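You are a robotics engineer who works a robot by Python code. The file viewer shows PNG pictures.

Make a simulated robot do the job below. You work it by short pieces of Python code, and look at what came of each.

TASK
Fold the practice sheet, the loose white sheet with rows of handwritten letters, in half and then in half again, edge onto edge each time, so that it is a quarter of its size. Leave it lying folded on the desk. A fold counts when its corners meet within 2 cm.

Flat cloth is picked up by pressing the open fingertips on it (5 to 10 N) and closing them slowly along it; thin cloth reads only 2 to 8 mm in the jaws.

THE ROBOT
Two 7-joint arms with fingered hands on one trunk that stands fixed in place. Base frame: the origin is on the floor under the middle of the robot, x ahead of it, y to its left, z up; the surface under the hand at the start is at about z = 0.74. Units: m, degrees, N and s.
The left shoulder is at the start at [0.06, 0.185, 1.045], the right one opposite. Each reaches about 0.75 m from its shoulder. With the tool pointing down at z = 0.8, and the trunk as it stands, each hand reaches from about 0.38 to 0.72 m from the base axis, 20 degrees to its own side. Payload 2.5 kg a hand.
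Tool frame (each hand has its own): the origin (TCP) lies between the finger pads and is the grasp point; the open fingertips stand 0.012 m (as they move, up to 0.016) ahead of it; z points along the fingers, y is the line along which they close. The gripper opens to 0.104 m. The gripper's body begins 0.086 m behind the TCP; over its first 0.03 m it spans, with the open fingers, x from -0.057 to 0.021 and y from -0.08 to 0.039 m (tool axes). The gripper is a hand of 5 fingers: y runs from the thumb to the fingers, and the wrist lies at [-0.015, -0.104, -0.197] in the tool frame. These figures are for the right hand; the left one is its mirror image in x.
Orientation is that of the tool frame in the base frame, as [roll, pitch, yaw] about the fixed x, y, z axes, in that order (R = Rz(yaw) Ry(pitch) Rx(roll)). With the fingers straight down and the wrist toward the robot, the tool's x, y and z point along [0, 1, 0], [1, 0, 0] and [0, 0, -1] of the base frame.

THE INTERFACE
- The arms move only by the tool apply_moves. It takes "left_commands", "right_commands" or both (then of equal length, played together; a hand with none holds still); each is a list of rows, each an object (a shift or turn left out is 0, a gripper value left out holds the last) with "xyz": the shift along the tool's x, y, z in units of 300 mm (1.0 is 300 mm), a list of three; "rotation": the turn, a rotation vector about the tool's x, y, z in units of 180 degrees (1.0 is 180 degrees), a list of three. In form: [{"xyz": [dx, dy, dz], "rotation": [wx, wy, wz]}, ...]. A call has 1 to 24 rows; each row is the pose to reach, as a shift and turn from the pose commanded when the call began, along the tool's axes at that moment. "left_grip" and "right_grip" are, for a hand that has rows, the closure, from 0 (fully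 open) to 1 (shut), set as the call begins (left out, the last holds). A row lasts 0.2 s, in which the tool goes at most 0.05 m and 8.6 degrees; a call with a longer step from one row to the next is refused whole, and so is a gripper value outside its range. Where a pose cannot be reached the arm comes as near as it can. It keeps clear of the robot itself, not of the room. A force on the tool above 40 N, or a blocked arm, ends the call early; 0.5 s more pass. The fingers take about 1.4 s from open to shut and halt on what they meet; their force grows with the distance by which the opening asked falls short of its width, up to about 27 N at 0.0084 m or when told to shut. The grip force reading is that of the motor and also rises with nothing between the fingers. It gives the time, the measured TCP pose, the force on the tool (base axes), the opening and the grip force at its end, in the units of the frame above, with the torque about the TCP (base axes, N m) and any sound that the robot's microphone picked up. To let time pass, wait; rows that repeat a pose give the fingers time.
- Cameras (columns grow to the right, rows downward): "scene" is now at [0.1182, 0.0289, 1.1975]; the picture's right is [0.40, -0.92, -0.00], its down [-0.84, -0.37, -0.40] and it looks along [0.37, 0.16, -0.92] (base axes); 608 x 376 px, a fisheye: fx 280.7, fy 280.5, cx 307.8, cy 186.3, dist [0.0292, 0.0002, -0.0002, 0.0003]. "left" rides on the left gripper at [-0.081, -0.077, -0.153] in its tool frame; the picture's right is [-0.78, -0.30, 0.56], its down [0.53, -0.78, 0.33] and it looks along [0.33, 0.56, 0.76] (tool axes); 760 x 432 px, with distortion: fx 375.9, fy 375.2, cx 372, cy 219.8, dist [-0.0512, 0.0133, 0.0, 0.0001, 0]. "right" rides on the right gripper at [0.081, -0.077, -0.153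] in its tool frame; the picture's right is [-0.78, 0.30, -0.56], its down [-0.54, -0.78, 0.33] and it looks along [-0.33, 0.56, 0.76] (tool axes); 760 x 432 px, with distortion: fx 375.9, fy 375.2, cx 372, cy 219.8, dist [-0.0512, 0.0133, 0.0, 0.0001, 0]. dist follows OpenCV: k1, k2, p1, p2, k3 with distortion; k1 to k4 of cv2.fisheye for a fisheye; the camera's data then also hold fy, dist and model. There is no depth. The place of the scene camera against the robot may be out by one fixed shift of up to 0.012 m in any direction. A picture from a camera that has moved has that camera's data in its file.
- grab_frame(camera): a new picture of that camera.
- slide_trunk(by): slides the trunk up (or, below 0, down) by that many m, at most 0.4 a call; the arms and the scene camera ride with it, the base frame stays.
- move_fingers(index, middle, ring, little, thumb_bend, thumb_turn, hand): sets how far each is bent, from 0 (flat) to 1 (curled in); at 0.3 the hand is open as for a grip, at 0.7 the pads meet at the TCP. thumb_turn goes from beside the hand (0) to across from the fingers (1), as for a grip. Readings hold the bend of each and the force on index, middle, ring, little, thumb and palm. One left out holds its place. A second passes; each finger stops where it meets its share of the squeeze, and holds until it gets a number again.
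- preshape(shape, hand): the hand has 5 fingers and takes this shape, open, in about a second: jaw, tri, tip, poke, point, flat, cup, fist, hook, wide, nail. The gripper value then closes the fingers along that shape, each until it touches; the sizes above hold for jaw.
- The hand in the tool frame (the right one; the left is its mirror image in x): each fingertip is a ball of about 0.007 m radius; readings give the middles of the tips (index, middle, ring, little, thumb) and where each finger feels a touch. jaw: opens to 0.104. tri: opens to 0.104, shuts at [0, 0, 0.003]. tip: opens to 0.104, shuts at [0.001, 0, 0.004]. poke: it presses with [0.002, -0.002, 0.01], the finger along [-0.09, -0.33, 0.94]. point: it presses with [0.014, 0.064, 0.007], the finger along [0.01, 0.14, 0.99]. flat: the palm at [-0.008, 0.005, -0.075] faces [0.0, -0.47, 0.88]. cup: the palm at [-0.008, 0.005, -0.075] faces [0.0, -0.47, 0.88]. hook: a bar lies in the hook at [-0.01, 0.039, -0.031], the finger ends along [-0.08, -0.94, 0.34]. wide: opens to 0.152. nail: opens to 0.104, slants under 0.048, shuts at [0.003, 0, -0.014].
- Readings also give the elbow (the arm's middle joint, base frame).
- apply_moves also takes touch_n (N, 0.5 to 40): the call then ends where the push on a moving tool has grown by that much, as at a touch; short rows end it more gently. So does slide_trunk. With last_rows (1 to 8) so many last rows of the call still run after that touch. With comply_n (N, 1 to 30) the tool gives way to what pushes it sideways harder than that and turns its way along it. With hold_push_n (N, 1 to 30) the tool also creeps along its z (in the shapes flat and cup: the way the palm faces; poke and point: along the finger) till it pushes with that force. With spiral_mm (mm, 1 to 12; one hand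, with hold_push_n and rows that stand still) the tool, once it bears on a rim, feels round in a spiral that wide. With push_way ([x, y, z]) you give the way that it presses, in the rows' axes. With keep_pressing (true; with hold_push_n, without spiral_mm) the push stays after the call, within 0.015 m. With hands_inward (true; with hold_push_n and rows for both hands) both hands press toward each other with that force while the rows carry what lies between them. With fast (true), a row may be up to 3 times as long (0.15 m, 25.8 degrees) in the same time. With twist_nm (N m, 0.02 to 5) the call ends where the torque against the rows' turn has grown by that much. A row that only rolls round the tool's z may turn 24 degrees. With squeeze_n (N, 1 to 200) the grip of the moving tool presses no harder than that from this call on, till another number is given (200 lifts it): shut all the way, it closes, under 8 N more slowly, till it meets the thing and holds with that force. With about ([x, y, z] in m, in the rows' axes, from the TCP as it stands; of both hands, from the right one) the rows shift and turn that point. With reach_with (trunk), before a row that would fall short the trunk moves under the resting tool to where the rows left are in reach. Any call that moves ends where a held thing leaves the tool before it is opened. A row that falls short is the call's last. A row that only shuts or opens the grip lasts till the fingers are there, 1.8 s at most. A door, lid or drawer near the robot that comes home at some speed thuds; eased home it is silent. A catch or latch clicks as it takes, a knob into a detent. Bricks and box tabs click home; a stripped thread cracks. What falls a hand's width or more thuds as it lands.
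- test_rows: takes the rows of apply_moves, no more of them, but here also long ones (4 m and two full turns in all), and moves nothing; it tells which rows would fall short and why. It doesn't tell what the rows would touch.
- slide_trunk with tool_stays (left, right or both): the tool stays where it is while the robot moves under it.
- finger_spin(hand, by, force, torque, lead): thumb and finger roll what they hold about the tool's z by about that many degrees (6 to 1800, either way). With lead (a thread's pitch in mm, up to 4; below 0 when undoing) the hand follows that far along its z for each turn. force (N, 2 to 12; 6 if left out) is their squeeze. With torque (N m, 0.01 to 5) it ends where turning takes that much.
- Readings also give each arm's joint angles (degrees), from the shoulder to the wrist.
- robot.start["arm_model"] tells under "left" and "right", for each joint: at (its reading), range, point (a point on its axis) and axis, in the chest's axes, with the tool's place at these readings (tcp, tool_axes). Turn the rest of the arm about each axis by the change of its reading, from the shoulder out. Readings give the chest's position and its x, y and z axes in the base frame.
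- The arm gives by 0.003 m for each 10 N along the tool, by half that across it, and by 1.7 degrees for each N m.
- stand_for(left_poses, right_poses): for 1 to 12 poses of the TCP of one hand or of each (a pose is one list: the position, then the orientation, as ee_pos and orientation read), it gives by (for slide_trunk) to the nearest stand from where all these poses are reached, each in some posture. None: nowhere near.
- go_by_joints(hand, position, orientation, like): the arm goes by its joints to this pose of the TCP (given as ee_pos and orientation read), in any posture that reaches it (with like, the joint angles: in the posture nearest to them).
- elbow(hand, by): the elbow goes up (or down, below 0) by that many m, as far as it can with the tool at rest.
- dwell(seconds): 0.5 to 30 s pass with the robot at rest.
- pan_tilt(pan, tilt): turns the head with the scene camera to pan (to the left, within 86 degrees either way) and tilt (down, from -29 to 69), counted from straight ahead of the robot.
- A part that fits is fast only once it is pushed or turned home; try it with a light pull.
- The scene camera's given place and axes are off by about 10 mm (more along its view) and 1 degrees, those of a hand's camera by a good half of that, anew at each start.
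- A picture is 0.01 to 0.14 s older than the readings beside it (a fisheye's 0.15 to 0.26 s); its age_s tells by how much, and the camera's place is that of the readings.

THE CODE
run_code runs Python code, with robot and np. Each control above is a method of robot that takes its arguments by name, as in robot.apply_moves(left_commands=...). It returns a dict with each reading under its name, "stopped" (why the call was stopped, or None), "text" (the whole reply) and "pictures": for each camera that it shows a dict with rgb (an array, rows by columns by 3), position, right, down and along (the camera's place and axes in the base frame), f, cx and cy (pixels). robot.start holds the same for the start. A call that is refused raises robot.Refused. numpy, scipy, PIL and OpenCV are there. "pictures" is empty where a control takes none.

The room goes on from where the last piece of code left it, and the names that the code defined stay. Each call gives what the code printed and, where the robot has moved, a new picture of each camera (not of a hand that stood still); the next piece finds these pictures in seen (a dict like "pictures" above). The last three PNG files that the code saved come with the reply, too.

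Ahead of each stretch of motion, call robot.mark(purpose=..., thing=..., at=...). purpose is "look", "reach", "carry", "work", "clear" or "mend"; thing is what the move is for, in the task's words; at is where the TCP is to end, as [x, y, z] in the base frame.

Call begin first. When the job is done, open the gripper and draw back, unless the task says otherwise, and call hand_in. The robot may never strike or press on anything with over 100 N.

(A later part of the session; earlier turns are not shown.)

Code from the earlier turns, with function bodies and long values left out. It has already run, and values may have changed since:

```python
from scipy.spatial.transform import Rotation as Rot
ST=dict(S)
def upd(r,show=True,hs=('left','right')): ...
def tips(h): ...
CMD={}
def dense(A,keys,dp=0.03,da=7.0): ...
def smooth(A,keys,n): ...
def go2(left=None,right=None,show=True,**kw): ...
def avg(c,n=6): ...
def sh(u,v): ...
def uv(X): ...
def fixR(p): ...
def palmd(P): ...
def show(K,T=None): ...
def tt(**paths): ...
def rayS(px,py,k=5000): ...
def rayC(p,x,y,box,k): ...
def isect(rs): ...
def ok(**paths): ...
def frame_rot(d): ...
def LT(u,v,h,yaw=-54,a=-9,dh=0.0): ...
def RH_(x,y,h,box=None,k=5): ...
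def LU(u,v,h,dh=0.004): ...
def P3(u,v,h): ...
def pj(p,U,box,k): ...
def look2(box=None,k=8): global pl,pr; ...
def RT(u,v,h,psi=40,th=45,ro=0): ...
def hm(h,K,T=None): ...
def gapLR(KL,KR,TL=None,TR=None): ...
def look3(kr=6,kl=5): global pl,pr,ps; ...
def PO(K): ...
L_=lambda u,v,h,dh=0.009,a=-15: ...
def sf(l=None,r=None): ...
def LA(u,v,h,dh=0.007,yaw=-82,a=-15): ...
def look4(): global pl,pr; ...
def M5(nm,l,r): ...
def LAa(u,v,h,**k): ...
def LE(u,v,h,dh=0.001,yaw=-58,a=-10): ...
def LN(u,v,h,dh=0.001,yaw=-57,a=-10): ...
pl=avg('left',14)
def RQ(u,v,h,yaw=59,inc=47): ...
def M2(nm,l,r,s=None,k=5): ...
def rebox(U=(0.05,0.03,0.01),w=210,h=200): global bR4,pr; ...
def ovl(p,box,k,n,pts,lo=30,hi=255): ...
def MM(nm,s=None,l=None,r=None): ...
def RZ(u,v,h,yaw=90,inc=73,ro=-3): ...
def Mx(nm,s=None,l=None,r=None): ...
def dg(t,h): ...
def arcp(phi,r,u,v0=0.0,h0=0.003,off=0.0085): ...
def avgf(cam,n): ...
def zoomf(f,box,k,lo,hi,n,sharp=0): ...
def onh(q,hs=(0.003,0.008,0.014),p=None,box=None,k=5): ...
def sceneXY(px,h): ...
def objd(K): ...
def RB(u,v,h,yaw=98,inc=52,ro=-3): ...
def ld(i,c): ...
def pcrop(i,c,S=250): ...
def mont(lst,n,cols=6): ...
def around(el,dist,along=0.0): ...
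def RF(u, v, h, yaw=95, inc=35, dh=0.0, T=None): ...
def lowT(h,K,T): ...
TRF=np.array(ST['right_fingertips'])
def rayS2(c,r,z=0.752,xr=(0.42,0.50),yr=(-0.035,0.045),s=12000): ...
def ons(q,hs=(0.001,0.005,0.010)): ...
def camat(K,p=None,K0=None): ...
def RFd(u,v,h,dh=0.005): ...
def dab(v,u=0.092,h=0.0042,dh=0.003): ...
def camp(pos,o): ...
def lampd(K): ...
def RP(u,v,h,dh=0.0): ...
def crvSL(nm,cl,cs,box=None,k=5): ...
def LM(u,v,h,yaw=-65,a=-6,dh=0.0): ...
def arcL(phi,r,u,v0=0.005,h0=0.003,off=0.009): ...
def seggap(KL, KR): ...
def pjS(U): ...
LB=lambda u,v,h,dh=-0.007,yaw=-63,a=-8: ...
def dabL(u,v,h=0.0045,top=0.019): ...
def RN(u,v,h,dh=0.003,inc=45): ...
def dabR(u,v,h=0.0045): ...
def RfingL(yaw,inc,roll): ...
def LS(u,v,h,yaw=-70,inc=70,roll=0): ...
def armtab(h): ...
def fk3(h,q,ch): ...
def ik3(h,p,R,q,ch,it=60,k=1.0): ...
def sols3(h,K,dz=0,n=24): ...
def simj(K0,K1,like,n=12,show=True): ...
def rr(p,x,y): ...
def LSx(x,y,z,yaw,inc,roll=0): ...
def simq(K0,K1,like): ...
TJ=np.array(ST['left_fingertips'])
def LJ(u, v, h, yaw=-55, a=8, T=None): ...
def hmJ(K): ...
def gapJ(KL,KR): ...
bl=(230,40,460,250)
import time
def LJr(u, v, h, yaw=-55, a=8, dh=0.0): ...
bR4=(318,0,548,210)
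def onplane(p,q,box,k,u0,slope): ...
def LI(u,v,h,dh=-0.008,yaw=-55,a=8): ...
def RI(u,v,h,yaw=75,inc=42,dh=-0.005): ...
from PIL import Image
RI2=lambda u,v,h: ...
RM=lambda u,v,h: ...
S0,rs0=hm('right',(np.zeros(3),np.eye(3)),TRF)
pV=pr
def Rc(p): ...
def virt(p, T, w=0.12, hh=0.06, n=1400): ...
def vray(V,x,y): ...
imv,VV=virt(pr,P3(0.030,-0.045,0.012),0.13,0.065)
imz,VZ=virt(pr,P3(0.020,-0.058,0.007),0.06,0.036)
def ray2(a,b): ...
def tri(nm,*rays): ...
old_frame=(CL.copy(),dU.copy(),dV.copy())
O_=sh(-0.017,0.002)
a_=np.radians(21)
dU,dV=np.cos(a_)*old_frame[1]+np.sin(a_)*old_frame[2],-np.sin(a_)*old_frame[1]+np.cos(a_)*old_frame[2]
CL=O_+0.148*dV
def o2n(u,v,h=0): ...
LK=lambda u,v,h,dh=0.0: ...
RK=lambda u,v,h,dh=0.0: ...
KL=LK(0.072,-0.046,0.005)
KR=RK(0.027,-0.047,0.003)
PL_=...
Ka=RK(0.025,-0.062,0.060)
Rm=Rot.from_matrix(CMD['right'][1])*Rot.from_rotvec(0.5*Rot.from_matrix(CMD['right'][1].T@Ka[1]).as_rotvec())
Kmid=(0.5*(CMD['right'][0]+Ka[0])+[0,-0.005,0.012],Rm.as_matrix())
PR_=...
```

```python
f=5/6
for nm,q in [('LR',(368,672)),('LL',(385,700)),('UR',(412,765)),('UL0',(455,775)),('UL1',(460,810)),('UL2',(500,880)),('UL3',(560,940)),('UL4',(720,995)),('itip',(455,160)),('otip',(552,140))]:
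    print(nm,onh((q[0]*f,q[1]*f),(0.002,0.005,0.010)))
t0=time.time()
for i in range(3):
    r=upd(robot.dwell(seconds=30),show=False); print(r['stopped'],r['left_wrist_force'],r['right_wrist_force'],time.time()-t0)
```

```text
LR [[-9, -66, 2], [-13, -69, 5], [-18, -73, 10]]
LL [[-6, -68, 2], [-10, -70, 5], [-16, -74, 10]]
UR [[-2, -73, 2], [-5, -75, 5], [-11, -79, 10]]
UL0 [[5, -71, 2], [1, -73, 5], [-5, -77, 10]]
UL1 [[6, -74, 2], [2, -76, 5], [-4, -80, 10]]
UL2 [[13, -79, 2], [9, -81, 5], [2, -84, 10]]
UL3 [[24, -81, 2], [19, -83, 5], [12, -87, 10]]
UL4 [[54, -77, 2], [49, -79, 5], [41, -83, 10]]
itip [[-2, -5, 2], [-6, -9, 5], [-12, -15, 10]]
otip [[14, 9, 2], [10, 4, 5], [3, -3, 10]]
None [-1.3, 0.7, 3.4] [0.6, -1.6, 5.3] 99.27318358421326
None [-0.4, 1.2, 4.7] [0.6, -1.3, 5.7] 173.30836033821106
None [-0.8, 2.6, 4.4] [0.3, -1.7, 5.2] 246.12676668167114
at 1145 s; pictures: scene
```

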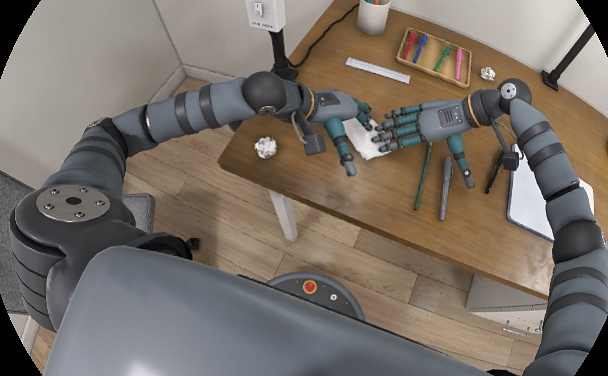

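```python
K5=LK(0.048,0.004,0.046)
PL_=[LK(0.072,-0.046,0.009)]+smooth(LK(0.072,-0.046,0.009),[LK(0.072,-0.044,0.020),LK(0.066,-0.026,0.040),K5],9)
KR=RK(0.040,-0.088,0.050)
PR_=[RK(0.027,-0.047,0.007)]+smooth(RK(0.027,-0.047,0.007),[RK(0.027,-0.049,0.020),RK(0.030,-0.066,0.040),KR],9)
print(min(gapJ(a,b) for a,b in zip(PL_,PR_)),np.min(palmd(K5))); ok(left=PL_,right=PR_)
robot.mark(purpose='clear',thing='practice sheet',at=KR[0].tolist())
r=go2(left=PL_,right=PR_)
rebox((0.04,-0.04,0.01),230,210); look3()
```

```text
0.0061 0.091
stopped: stopped in row 4 (left hand): the held thing left the tool; the commanded pose is now the measured one t 1145.9 chest [0.0032, 0.0009, 1.0549]
left [0.4232, 0.0877, 0.7506] [172.4, 6.0, 53.8] F [0.6, -0.1, 0.1] w 0.1551 g 0.1 ff [0.0, 0.0, 0.0, 0.0, 0.0, 0.0] q [36.5, 52.7, -54.2, 118.8, 47.8, -51.0, 24.6]
right [0.4976, -0.0694, 0.7384] [-174.6, 14.8, -149.4] F [0.1, 0.2, 0.2] w 0.1666 g 0.0 ff [0.1, 0.0, 0.0, 0.0, 0.1, 0.0] q [63.0, 27.6, -65.5, 67.8, -84.7, 75.6, 86.1]
stopped: None t 1148.0 chest [0.0031, 0.001, 1.055]
left [0.3694, 0.0993, 0.7836] [172.4, 6.0, 53.8] F [-0.3, 0.7, -0.8] w 0.1551 g 0.1 ff [0.0, 0.0, 0.0, 0.1, 0.1, 0.0] q [32.6, 63.1, -50.5, 134.6, 46.8, -53.5, 32.6]
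right [0.5348, -0.086, 0.7797] [-174.6, 14.7, -149.4] F [0.8, 0.2, 0.0] w 0.1666 g 0.0 ff [0.1, 0.0, 0.0, 0.0, 0.1, 0.0] q [70.7, 22.8, -64.1, 53.0, -82.0, 82.7, 79.4]
(289, 1, 519, 211)
R [[0.0401, -0.0854, 0.052]] L [[0.0312, 0.0029, 0.0489], [0.0477, 0.0027, 0.047]]
at 1148 s; pictures: scene, right, left, r.png, s.png, l.png
```

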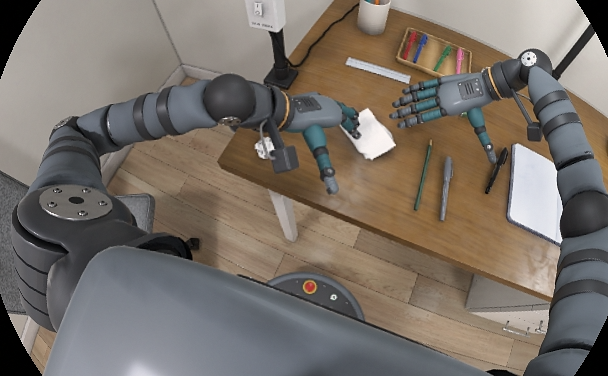

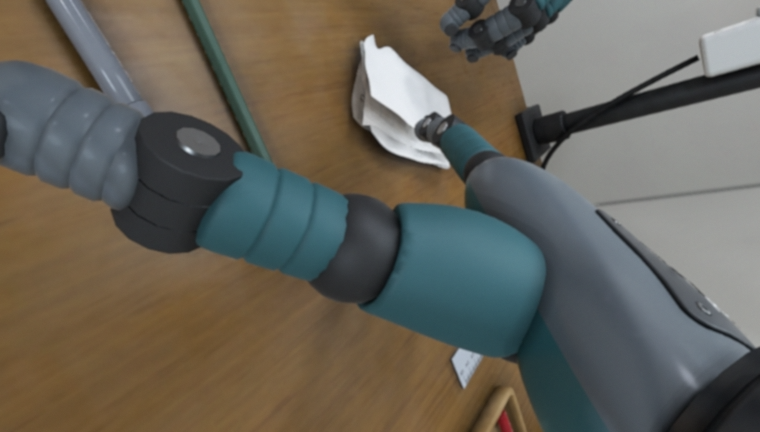

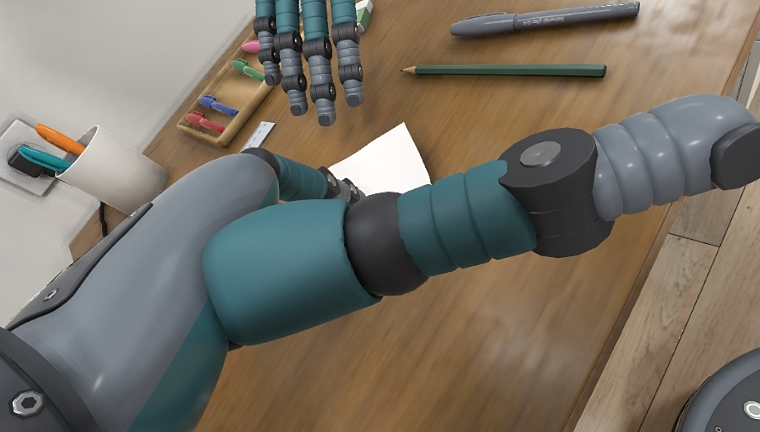

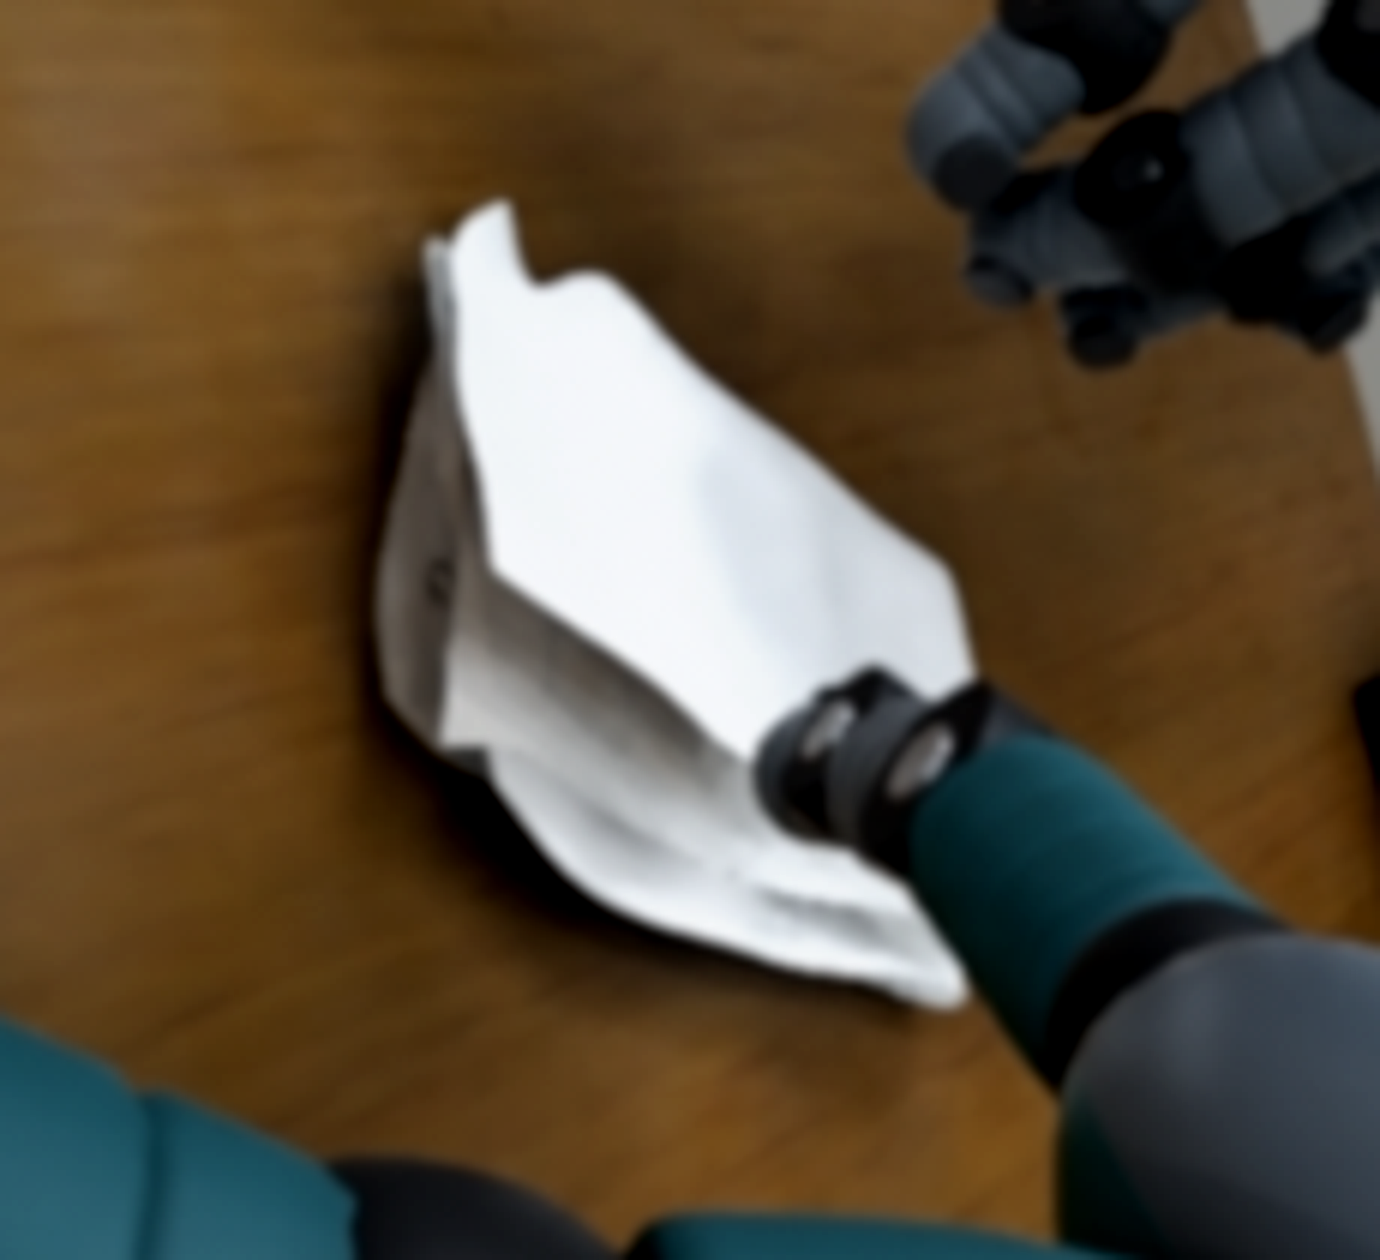

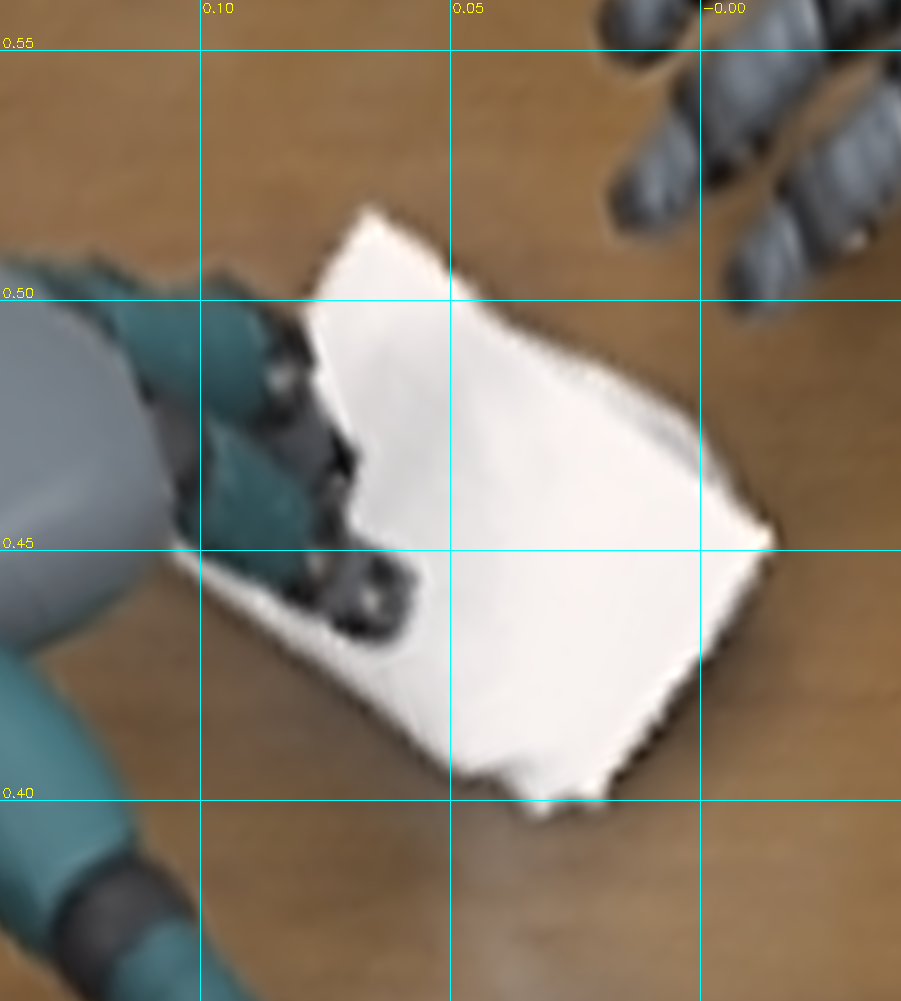

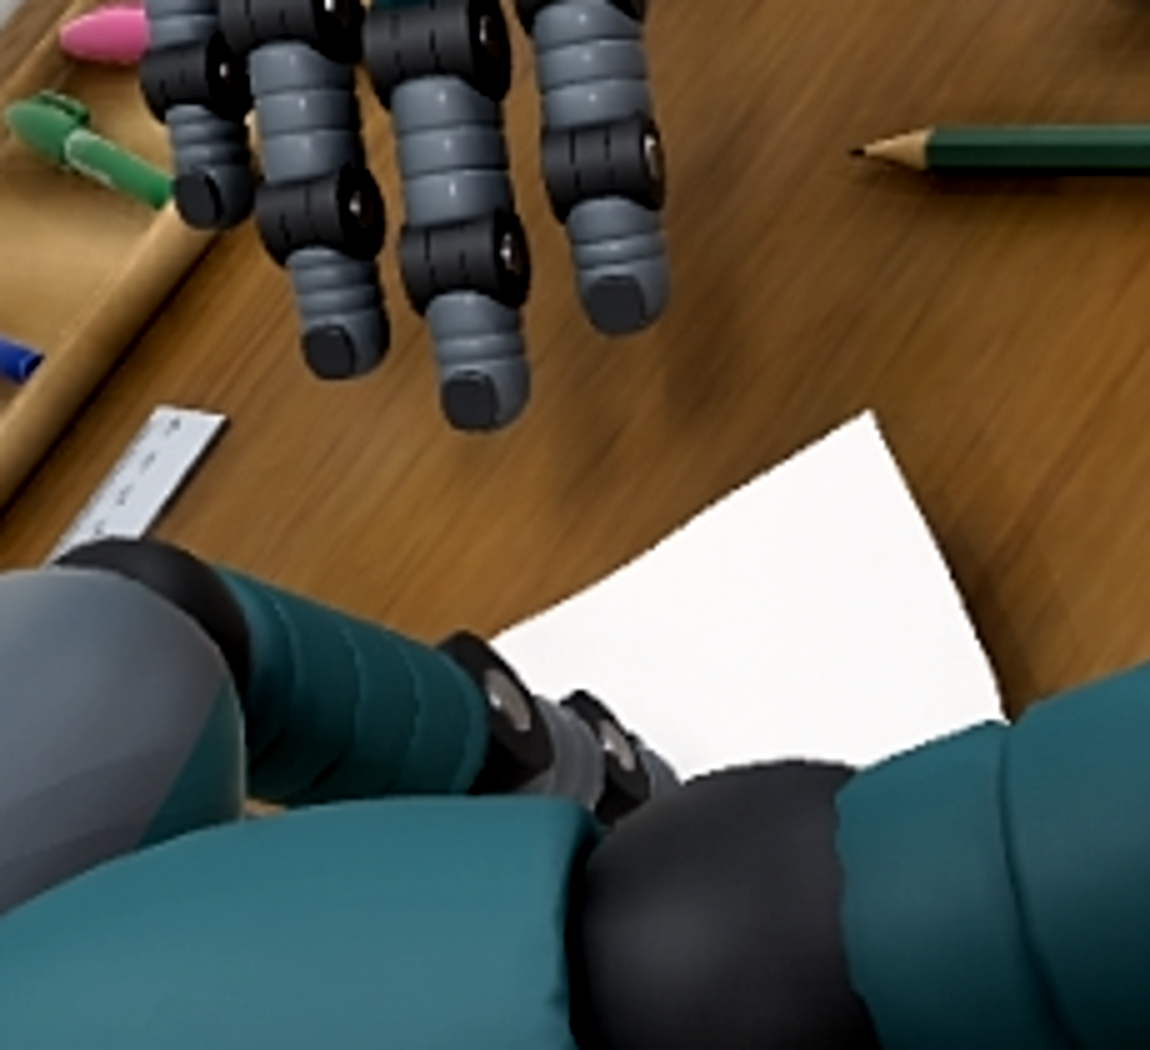

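```python
f=5/6; print(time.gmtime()[3:6])
Mx('LR',s=(775,540),l=(871,409),r=(495*f,572*f))
for nm,q in [('LL',(385,697)),('UR',(442,745)),('UL0',(487,750)),('UL1',(495,780)),('UL2',(540,850)),('UL3',(600,905)),('UL4',(770,965)),('CL',(955,1005))]:
    print(nm,onh((q[0]*f,q[1]*f),(0.002,0.006,0.010)))
print('CR',ons((370,208),(0.02,0.03,0.04)))
Mx('itip',s=(603,808),r=(430*f,240*f)); Mx('otip',s=(540,818),r=(503*f,202*f)); Mx('far',s=(172,545),r=(948*f,568*f))
print('ridge',[ons(q,(0.008,))[0] for q in [(500,778),(460,772),(400,722),(300,645),(220,585)]])
```

```text
(18, 51, 13)
LR [-0.0085, -0.0654, 0.0261] [0.0027, 0.0017, 0.0012]
LL [[0, -67, 2], [-3, -71, 6], [-6, -74, 10]]
UR [[10, -69, 2], [6, -72, 6], [3, -75, 10]]
UL0 [[17, -66, 2], [13, -69, 6], [9, -72, 10]]
UL1 [[18, -69, 2], [15, -72, 6], [11, -75, 10]]
UL2 [[27, -74, 2], [23, -77, 6], [19, -80, 10]]
UL3 [[38, -76, 2], [34, -79, 6], [30, -82, 10]]
UL4 [[71, -70, 2], [66, -73, 6], [61, -76, 10]]
CL [[114, -58, 2], [108, -61, 6], [102, -65, 10]]
CR [[93, -66, 20], [87, -60, 30], [81, -54, 40]]
itip [-0.0089, -0.0127, 0.0067] [0.002, 0.002]
otip [-0.001, -0.0024, 0.0088] [0.0022, 0.0022]
far [0.0906, 0.0016, 0.0091] [0.0031, 0.0031]
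ridge [[8, -3, 8], [15, 1, 8], [31, 1, 8], [56, 2, 8], [75, 3, 8]]
at 1148 s; pictures: none, as the robot has not moved
```

```python
TG=P3(0.020,-0.074,0.007); PK=np.array([P3(u,v,h) for u in(0,0.03,0.06,0.09) for v,h in((0,0.012),(-0.03,0.02),(-0.065,0.03))])
def camsearch(h,T,n=40000,seed=0,dist=(0.08,0.14),cond=None,TG=TG):
    sx=1 if h=='right' else -1; cT=np.array([0.081*sx,-0.077,-0.153]); CAx=np.array([[-0.78,0.30*sx,-0.56*sx],[-0.54*sx,-0.78,0.33],[-0.33*sx,0.56,0.76]])
    S_,r_=hm(h,(np.zeros(3),np.eye(3)),T); R_c=CMD[h][1]; rng=np.random.default_rng(seed); out=[]
    for it in range(n):
        w=rng.normal(size=3); w[2]=abs(w[2]); w/=np.linalg.norm(w)
        if not cond(w): continue
        L_=rng.uniform(*dist); d_=-L_*np.r_[w[0]*dU+w[1]*dV,w[2]]; C_=TG-d_
        for j in range(6):
            Rk=Rot.from_rotvec(rng.normal(size=3)*0.6).as_matrix()@R_c; dc=CAx@(Rk.T@d_)
            if dc[2]<=0 or abs(dc[0]/dc[2])>0.8 or abs(dc[1]/dc[2])>0.45: continue
            p_=C_-Rk@cT; X=p_+S_@Rk.T
            if (X[:,2]-r_)[X[:,0]>0.26].min()<0.768: continue
            mm=np.linalg.norm(X-C_,axis=1)>0.035; t_=np.clip((X[mm]-C_)@d_/L_**2,0,1)
            if (np.linalg.norm(X[mm]-C_-t_[:,None]*d_,axis=1)-r_[mm]-0.018*t_).min()<0.002: continue
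            if (np.linalg.norm(X[:,None]-PK[None],axis=2)-r_[:,None]).min()<0.018: continue
            ro=np.degrees(Rot.from_matrix(Rk@R_c.T).magnitude()); out.append((ro+200*np.linalg.norm(p_-CMD[h][0])+300*L_,ro,L_,p_,Rk,w))
    out.sort(key=lambda c:c[0]); res=[]
    for c in out[:200]:
        q_,e_,mg,pp_=ik3(h,c[3],c[4],np.array(ST[h+'_joint angles']),np.array(ST['chest position']))
        if e_<0.002 and mg>4:
            res.append((c[3],c[4])); print(h,np.round(c[:3],2),c[5].round(2),c[3].round(3),q_.round(),pp_[5].round(2))
            if len(res)>4: break
    return res
cond=lambda w: w[2]>0.7 and w[0]>0.1 and w[1]<0.3*w[2]
gl=camsearch('left',TJ,cond=cond); gr=camsearch('right',TRF,cond=cond)
```

```text
at 1148 s; pictures: none, as the robot has not moved
```

```python
cond=lambda w: w[2]>0.8 and w[1]<0.3*w[2]
gl=camsearch('left',TJ,cond=cond,dist=(0.10,0.19)); gr=camsearch('right',TRF,cond=cond,dist=(0.10,0.19))
```

```text
left [103.48  12.85   0.18] [-0.12  0.19  0.97] [0.545 0.045 0.779] [ 57.  28. -62.  90.  41. -63.  27.] [0.44 0.11 0.97]
left [108.61  22.87   0.15] [-0.23  0.24  0.94] [0.563 0.049 0.782] [ 53.  27. -61.  94.  23. -62.  27.] [0.42 0.09 0.95]
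left [109.99  24.56   0.17] [-0.15  0.21  0.97] [0.543 0.077 0.782] [ 58.  29. -65.  96.  29. -72.  37.] [0.42 0.1  0.97]
left [112.51  28.47   0.16] [-0.4   0.24  0.88] [0.537 0.048 0.789] [ 50.  26. -62. 103.  12. -73.  39.] [0.38 0.07 0.95]
left [112.53  21.55   0.18] [-0.17  0.27  0.95] [0.548 0.062 0.8  ] [ 59.  30. -64.  97.  33. -67.  26.] [0.42 0.1  0.98]
right [91.47 12.23  0.15] [-0.35 -0.11  0.93] [0.531 0.079 0.781] [ 72.   8. -75.  50. -74.  61.  91.] [ 0.52 -0.05  0.96]
right [91.9   8.48  0.16] [-0.26 -0.05  0.97] [0.493 0.091 0.761] [ 75.  -5. -80.  32. -68.  75.  83.] [ 0.54 -0.01  0.96]
right [92.11 16.33  0.14] [-0.51  0.04  0.86] [0.517 0.075 0.771] [ 68.  15. -75.  67. -83.  52. 101.] [ 0.49 -0.06  0.95]
right [92.19 19.69  0.12] [-0.32 -0.19  0.93] [0.532 0.093 0.745] [ 72. -10. -69.  10. -65.  71.  72.] [ 0.55 -0.05  0.92]
right [92.45 15.72  0.14] [-0.34 -0.27  0.9 ] [0.515 0.082 0.758] [ 74. -11. -70.   9. -65.  79.  68.] [ 0.55 -0.05  0.93]
at 1148 s; pictures: none, as the robot has not moved
```

```python
def deconv(p,s=1.25,k=0.004):
    im=np.array(p['rgb'],'float32').mean(2); H,W=im.shape; fy=np.fft.fftfreq(H)[:,None]; fx=np.fft.fftfreq(W)[None]
    G=np.exp(-2*np.pi**2*s**2*(fx**2+fy**2)); o=np.real(np.fft.ifft2(np.fft.fft2(im)*G/(G**2+k)))*(1+k)
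    q=dict(p); q['rgb']=np.repeat(o[...,None],3,2); return q
Tl=np.r_[old_frame[0]+0.026*old_frame[1]+(-0.057-0.148)*old_frame[2],0.746]
a1,_v=virt(deconv(pV),Tl,0.05,0.025,1300)
pr=fixR(avg('right',30)); a2,_v=virt(deconv(pr,1.25,0.002),P3(0.020,-0.074,0.007),0.05,0.03,1300)
Image.fromarray(np.clip((np.vstack([a1,a2])-60)*255/190,0,255).astype('uint8')).save('a.png')
```

```text
at 1148 s; pictures: a.png
```

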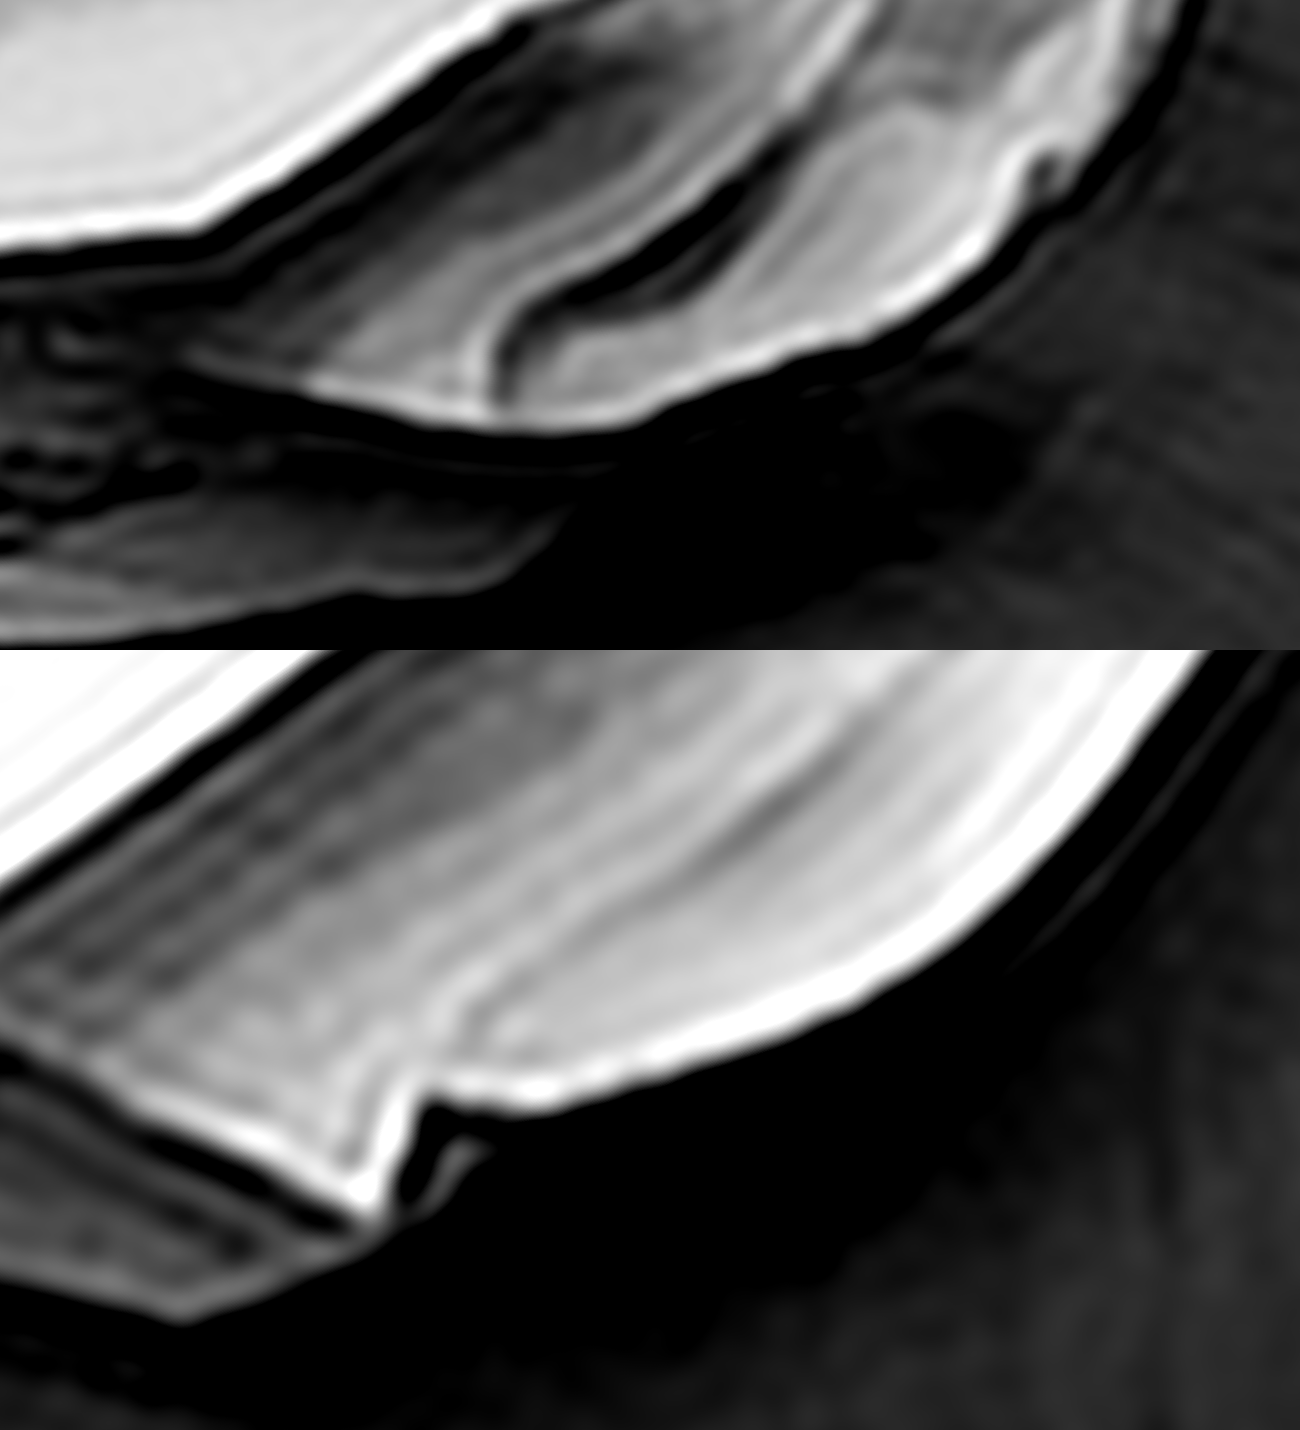

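```python
a1,_v=virt(pV,Tl,0.05,0.028,1300)
a2,_v=virt(deconv(pV,1.0,0.02),Tl,0.05,0.028,1300)
Image.fromarray(np.vstack([np.clip((a1-25)*255/110,0,255),np.clip((a2-25)*255/110,0,255)]).astype('uint8')).save('a.png'); print(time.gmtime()[3:6])
```

```text
(18, 55, 38)
at 1148 s; pictures: a.png
```

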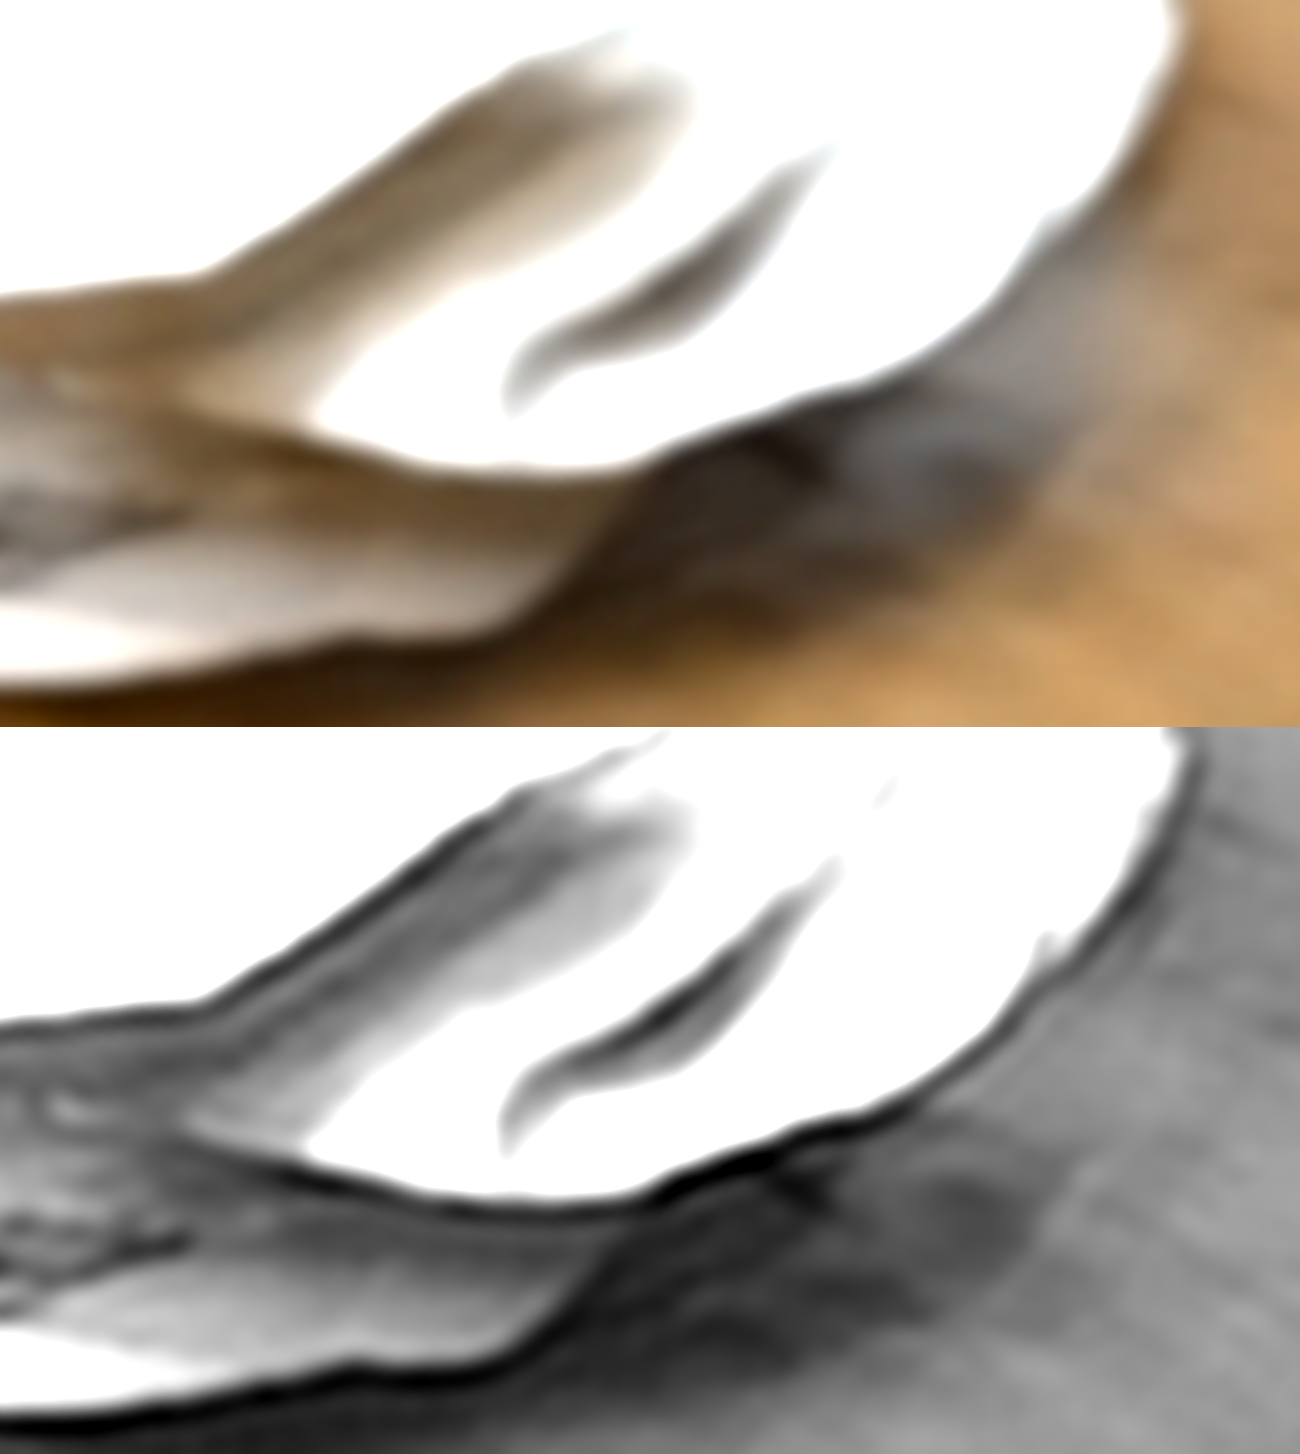

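```python
print([ons(q,(0.007,))[0] for q in [(740,505),(718,460),(695,418),(660,395),(600,368),(520,328)]])
KL=LK(0.032,0.0135,0.0068); show(KL,TJ); print(np.min(palmd(KL)),lampd(KL),tt(left=dense(CMD['left'],[KL],dp=0.03,da=6))[:150])
for yaw,inc,dh in [(115,55,0.008),(125,55,0.008),(132,52,0.008)]:
    K=RF(0.034,-0.076,-0.001,yaw,inc,dh); K2=RF(0.032,-0.062,-0.001,yaw,inc,dh); show(K,TRF)
    q_,e_,mg,_p=ik3('right',K[0],K[1],np.array(ST['right_joint angles']),np.array(ST['chest position']))
    print(yaw,q_.round(),round(mg),objd(K),tt(right=dense(CMD['right'],[K,K2],dp=0.03,da=6))[:130])
```

```text
[[6, -76, 7], [15, -80, 7], [24, -83, 7], [33, -82, 7], [45, -79, 7], [63, -75, 7]]
[[0.0147, 0.0169, 0.0082], [0.032, 0.0135, 0.0068], [0.0481, 0.0144, 0.0082], [0.0702, 0.0222, 0.0248], [-0.0832, 0.1236, 0.092]]
0.056 0.144 every row is in reach
[[0.0102, -0.0736, 0.007], [0.034, -0.076, -0.001], [0.0497, -0.0928, 0.0052], [0.0611, -0.1161, 0.0245], [-0.1263, -0.1359, 0.1096]]
115 [ 79.  16. -88.  49. -76.  80.  96.] 35 {'eraser': 0.126, 'ball2': 0.235, 'tray1': 0.163, 'tray2': 0.134, 'tray3': 0.146} every row is in reach
[[0.0101, -0.0778, 0.007], [0.034, -0.076, -0.001], [0.0524, -0.0899, 0.0052], [0.0677, -0.1108, 0.0245], [-0.1135, -0.1628, 0.1096]]
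125 [ 80.   6. -87.  29. -76.  87.  78.] 27 {'eraser': 0.125, 'ball2': 0.223, 'tray1': 0.155, 'tray2': 0.127, 'tray3': 0.141} every row is in reach
[[0.0105, -0.0805, 0.007], [0.034, -0.076, -0.001], [0.0537, -0.0883, 0.0043], [0.0711, -0.1087, 0.0224], [-0.1033, -0.1826, 0.1053]]
132 [ 79.  -6. -80.   5. -82.  92.  61.] 3 {'eraser': 0.115, 'ball2': 0.208, 'tray1': 0.145, 'tray2': 0.12, 'tray3': 0.126} right hand would fall short: row 4 (row 4: the arm is stretched; short by 0.009 m and 5.0 degrees; the last pose is in reach with
at 1148 s; pictures: scene
```

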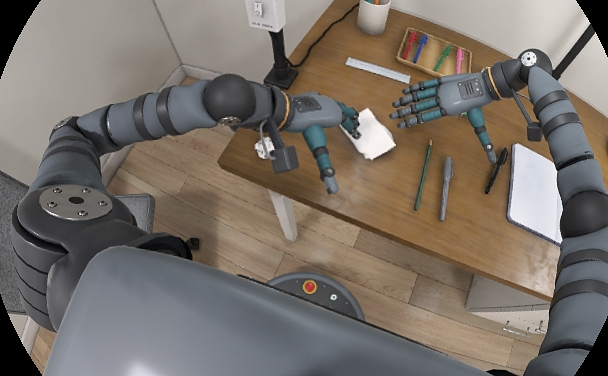

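```python
LK2=lambda u,v,h: LJr(u,v,h,-39,8,0.0)
RM=lambda u,v,h: RF(u,v,h,121,55,0.008)
KL=LK2(0.032,0.0145,0.0045)
PL_=smooth(CMD['left'],[LK2(0.036,0.018,0.026),LK2(0.032,0.017,0.012)],7)+[LK2(0.032,0.0155,0.008),LK2(0.032,0.0145,0.006),KL]
PR_=smooth(CMD['right'],[RM(0.036,-0.084,0.028),RM(0.034,-0.079,0.014),RM(0.034,-0.078,0.008)],11)+[RM(0.034,-0.078,h) for h in(0.005,0.002,-0.001,-0.001,-0.001)]
PL_+=[KL]*(len(PR_)-len(PL_))
print(min(np.min(palmd(K)) for K in PL_)); ok(left=PL_,right=PR_)
robot.mark(purpose='reach',thing='practice sheet',at=PR_[-1][0].tolist())
r=go2(left=PL_,right=PR_)
print(uv(tips('left')).round(4),uv(tips('right')).round(4))
rebox((0.04,-0.035,0.01),230,210); look3()
```

```text
0.052
stopped: stopped in row 16 (right hand): the force on the tool passed its limit at 65 N (the readings are from after the stop); the commanded pose is now the measured one t 1151.6 chest [0.0031, 0.0014, 1.0547]
left [0.3519, 0.0993, 0.7438] [171.7, 5.9, 50.8] F [0.2, 1.0, 1.1] w 0.1551 g 0.6 ff [0.1, 0.7, 0.1, 0.0, 0.1, 0.0] q [25.3, 63.7, -53.3, 132.6, 40.3, -45.3, 30.0]
right [0.521, -0.083, 0.7555] [-165.6, -0.4, -150.0] F [-0.3, 0.4, 3.3] w 0.1666 g 0.1 ff [0.0, 0.8, 0.0, 0.0, 0.0, 0.1] q [75.1, 10.8, -72.6, 38.7, -87.8, 89.3, 85.6]
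Traceback (most recent call last):
  File "code786", line 9, in <module>
    r=go2(left=PL_,right=PR_)
  File "code46", line 8, in go2
    if 'left the tool' not in r['stopped']: raise RuntimeError(r['stopped'])
                                            ^^^^^^^^^^^^^^^^^^^^^^^^^^^^^^^^
RuntimeError: stopped in row 16 (right hand): the force on the tool passed its limit at 65 N (the readings are from after the stop); the commanded pose is now the measured one
at 1152 s; hardest force stop 65 N; pictures: scene, right, left
```

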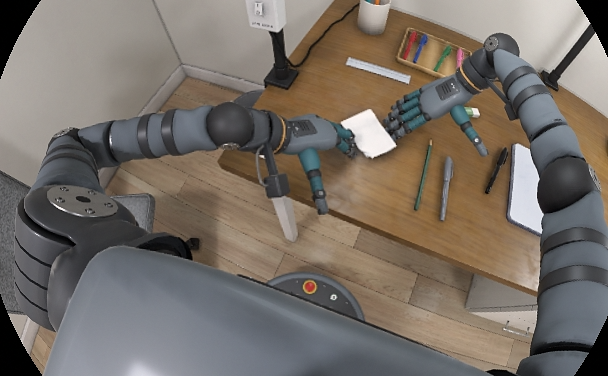

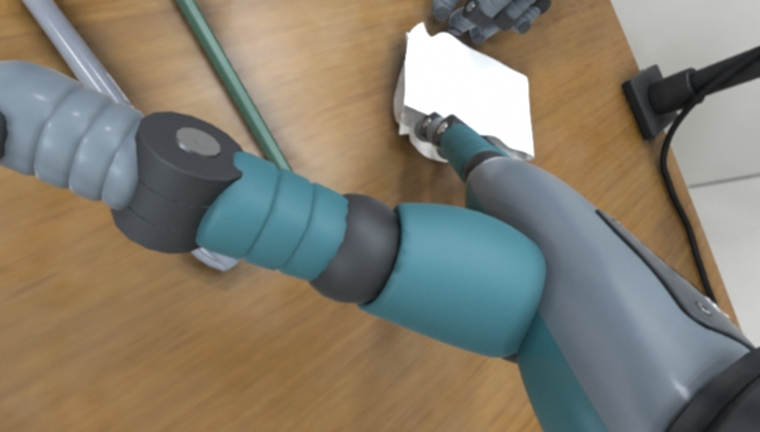

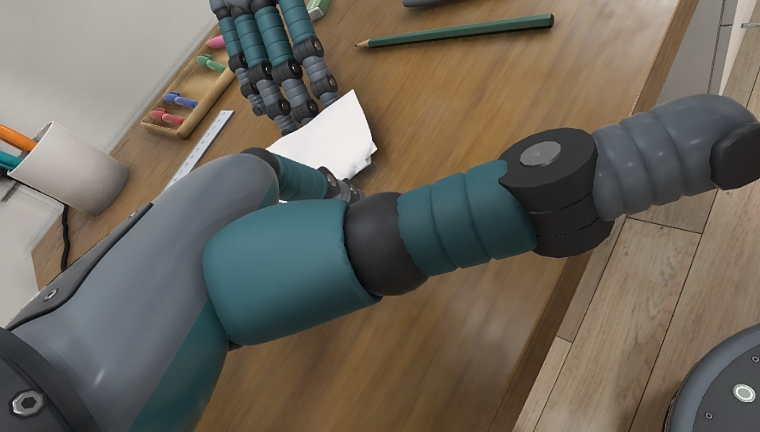

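```python
print(uv(tips('left')).round(4),uv(tips('right')).round(4)); print(r['text'] if 'text' in r else '')
print({k:v for k,v in ST.items() if k.startswith('right_') and k not in('right_fingertips',)})
rebox((0.04,-0.035,0.01),230,210); look3()
print(pj(pr,tuple(uv(tips('right'))[1]),bR4,6),pjS(tuple(uv(tips('right'))[1])))
```

```text
[[ 0.0171  0.0166  0.0098]
 [ 0.0335  0.0156  0.0079]
 [ 0.0495  0.0142  0.0091]
 [ 0.0711  0.0212  0.0255]
 [-0.0766  0.1323  0.0904]] [[ 0.0121 -0.0756  0.0157]
 [ 0.0347 -0.0771  0.0065]
 [ 0.0545 -0.0908  0.0138]
 [ 0.0679 -0.1134  0.0327]
 [-0.1179 -0.1553  0.1131]]
clock: 1148.0
left_ee_pos: [0.3694, 0.0993, 0.7836]
left_orientation: [172.4, 6.0, 53.8]
left_wrist_force: [-0.3, 0.7, -0.8]
left_wrist_torque: [-0.01, -0.02, 0.01]
left_width: 0.1551
left_grip_force: 0.1
left_shape: fingers
left_bend: [0.3, 0.3, 0.3, 0.3, 0.0, 0.05]
left_finger forces: [0.0, 0.0, 0.0, 0.1, 0.1, 0.0]
left_fingertips: [[-0.0055, 0.0576, 0.0029], [0.011, 0.0587, 0.0032], [0.0268, 0.0606, 0.0007], [0.0466, 0.0565, -0.0187], [-0.1062, -0.0473, -0.0838]]
left_joint angles: [32.6, 63.1, -50.5, 134.6, 46.8, -53.5, 32.6]
left_elbow: [0.1461, 0.4183, 0.9464]
right_ee_pos: [0.5348, -0.086, 0.7797]
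right_orientation: [-174.6, 14.7, -149.4]
right_wrist_force: [0.8, 0.2, 0.0]
right_wrist_torque: [-0.01, 0.0, 0.01]
right_width: 0.1666
right_grip_force: 0.0
right_shape: fingers
right_bend: [0.0, 0.0, 0.0, 0.0, 0.0, 0.04]
right_finger forces: [0.1, 0.0, 0.0, 0.0, 0.1, 0.0]
right_fingertips: [[0.0121, 0.0957, -0.0247], [-0.0112, 0.1074, -0.02], [-0.033, 0.0966, -0.0233], [-0.0533, 0.0759, -0.0376], [0.1068, -0.0446, -0.0885]]
right_joint angles: [70.7, 22.8, -64.1, 53.0, -82.0, 82.7, 79.4]
right_elbow: [0.3037, -0.2735, 0.9796]
left joints allow a turn about the tool's z of: [210.0, -60.0]
right joints allow a turn about the tool's z of: [70.0, -30.0]
trunk travel left (down, up): [-0.61, 0.24]
chest position: [0.0031, 0.001, 1.055]
chest axes: [[1.0, 0.0, -0.0038], [0.0, 1.0, -0.0006], [0.0038, 0.0006, 1.0]]
head pan, tilt: [23.6, 66.3]
stops so far: 1, the hardest at 93 N
{'right_ee_pos': [0.521, -0.083, 0.7555], 'right_orientation': [-165.6, -0.4, -150.0], 'right_wrist_force': [-0.3, 0.4, 3.3], 'right_wrist_torque': [0.33, 0.17, 0.03], 'right_width': 0.1666, 'right_grip_force': 0.1, 'right_shape': 'fingers', 'right_bend': [0.0, 0.01, 0.0, 0.0, 0.0, 0.04], 'right_finger forces': [0.0, 0.8, 0.0, 0.0, 0.0, 0.1], 'right_joint angles': [75.1, 10.8, -72.6, 38.7, -87.8, 89.3, 85.6], 'right_elbow': [0.3206, -0.2168, 0.9922], 'right_mean force': [0.0, 0.59, 9.13], 'right_still pressing with': 9, 'right_touch': [None, [-0.0101, 0.1058, -0.0111], None, None, None]}
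(349, 0, 579, 210)
R [[0.0347, -0.0771, 0.0065]] L [[0.0171, 0.0166, 0.0098], [0.0335, 0.0156, 0.0079]]
[603. 902.] [635. 411.]
at 1152 s; pictures: r.png, s.png, l.png
```

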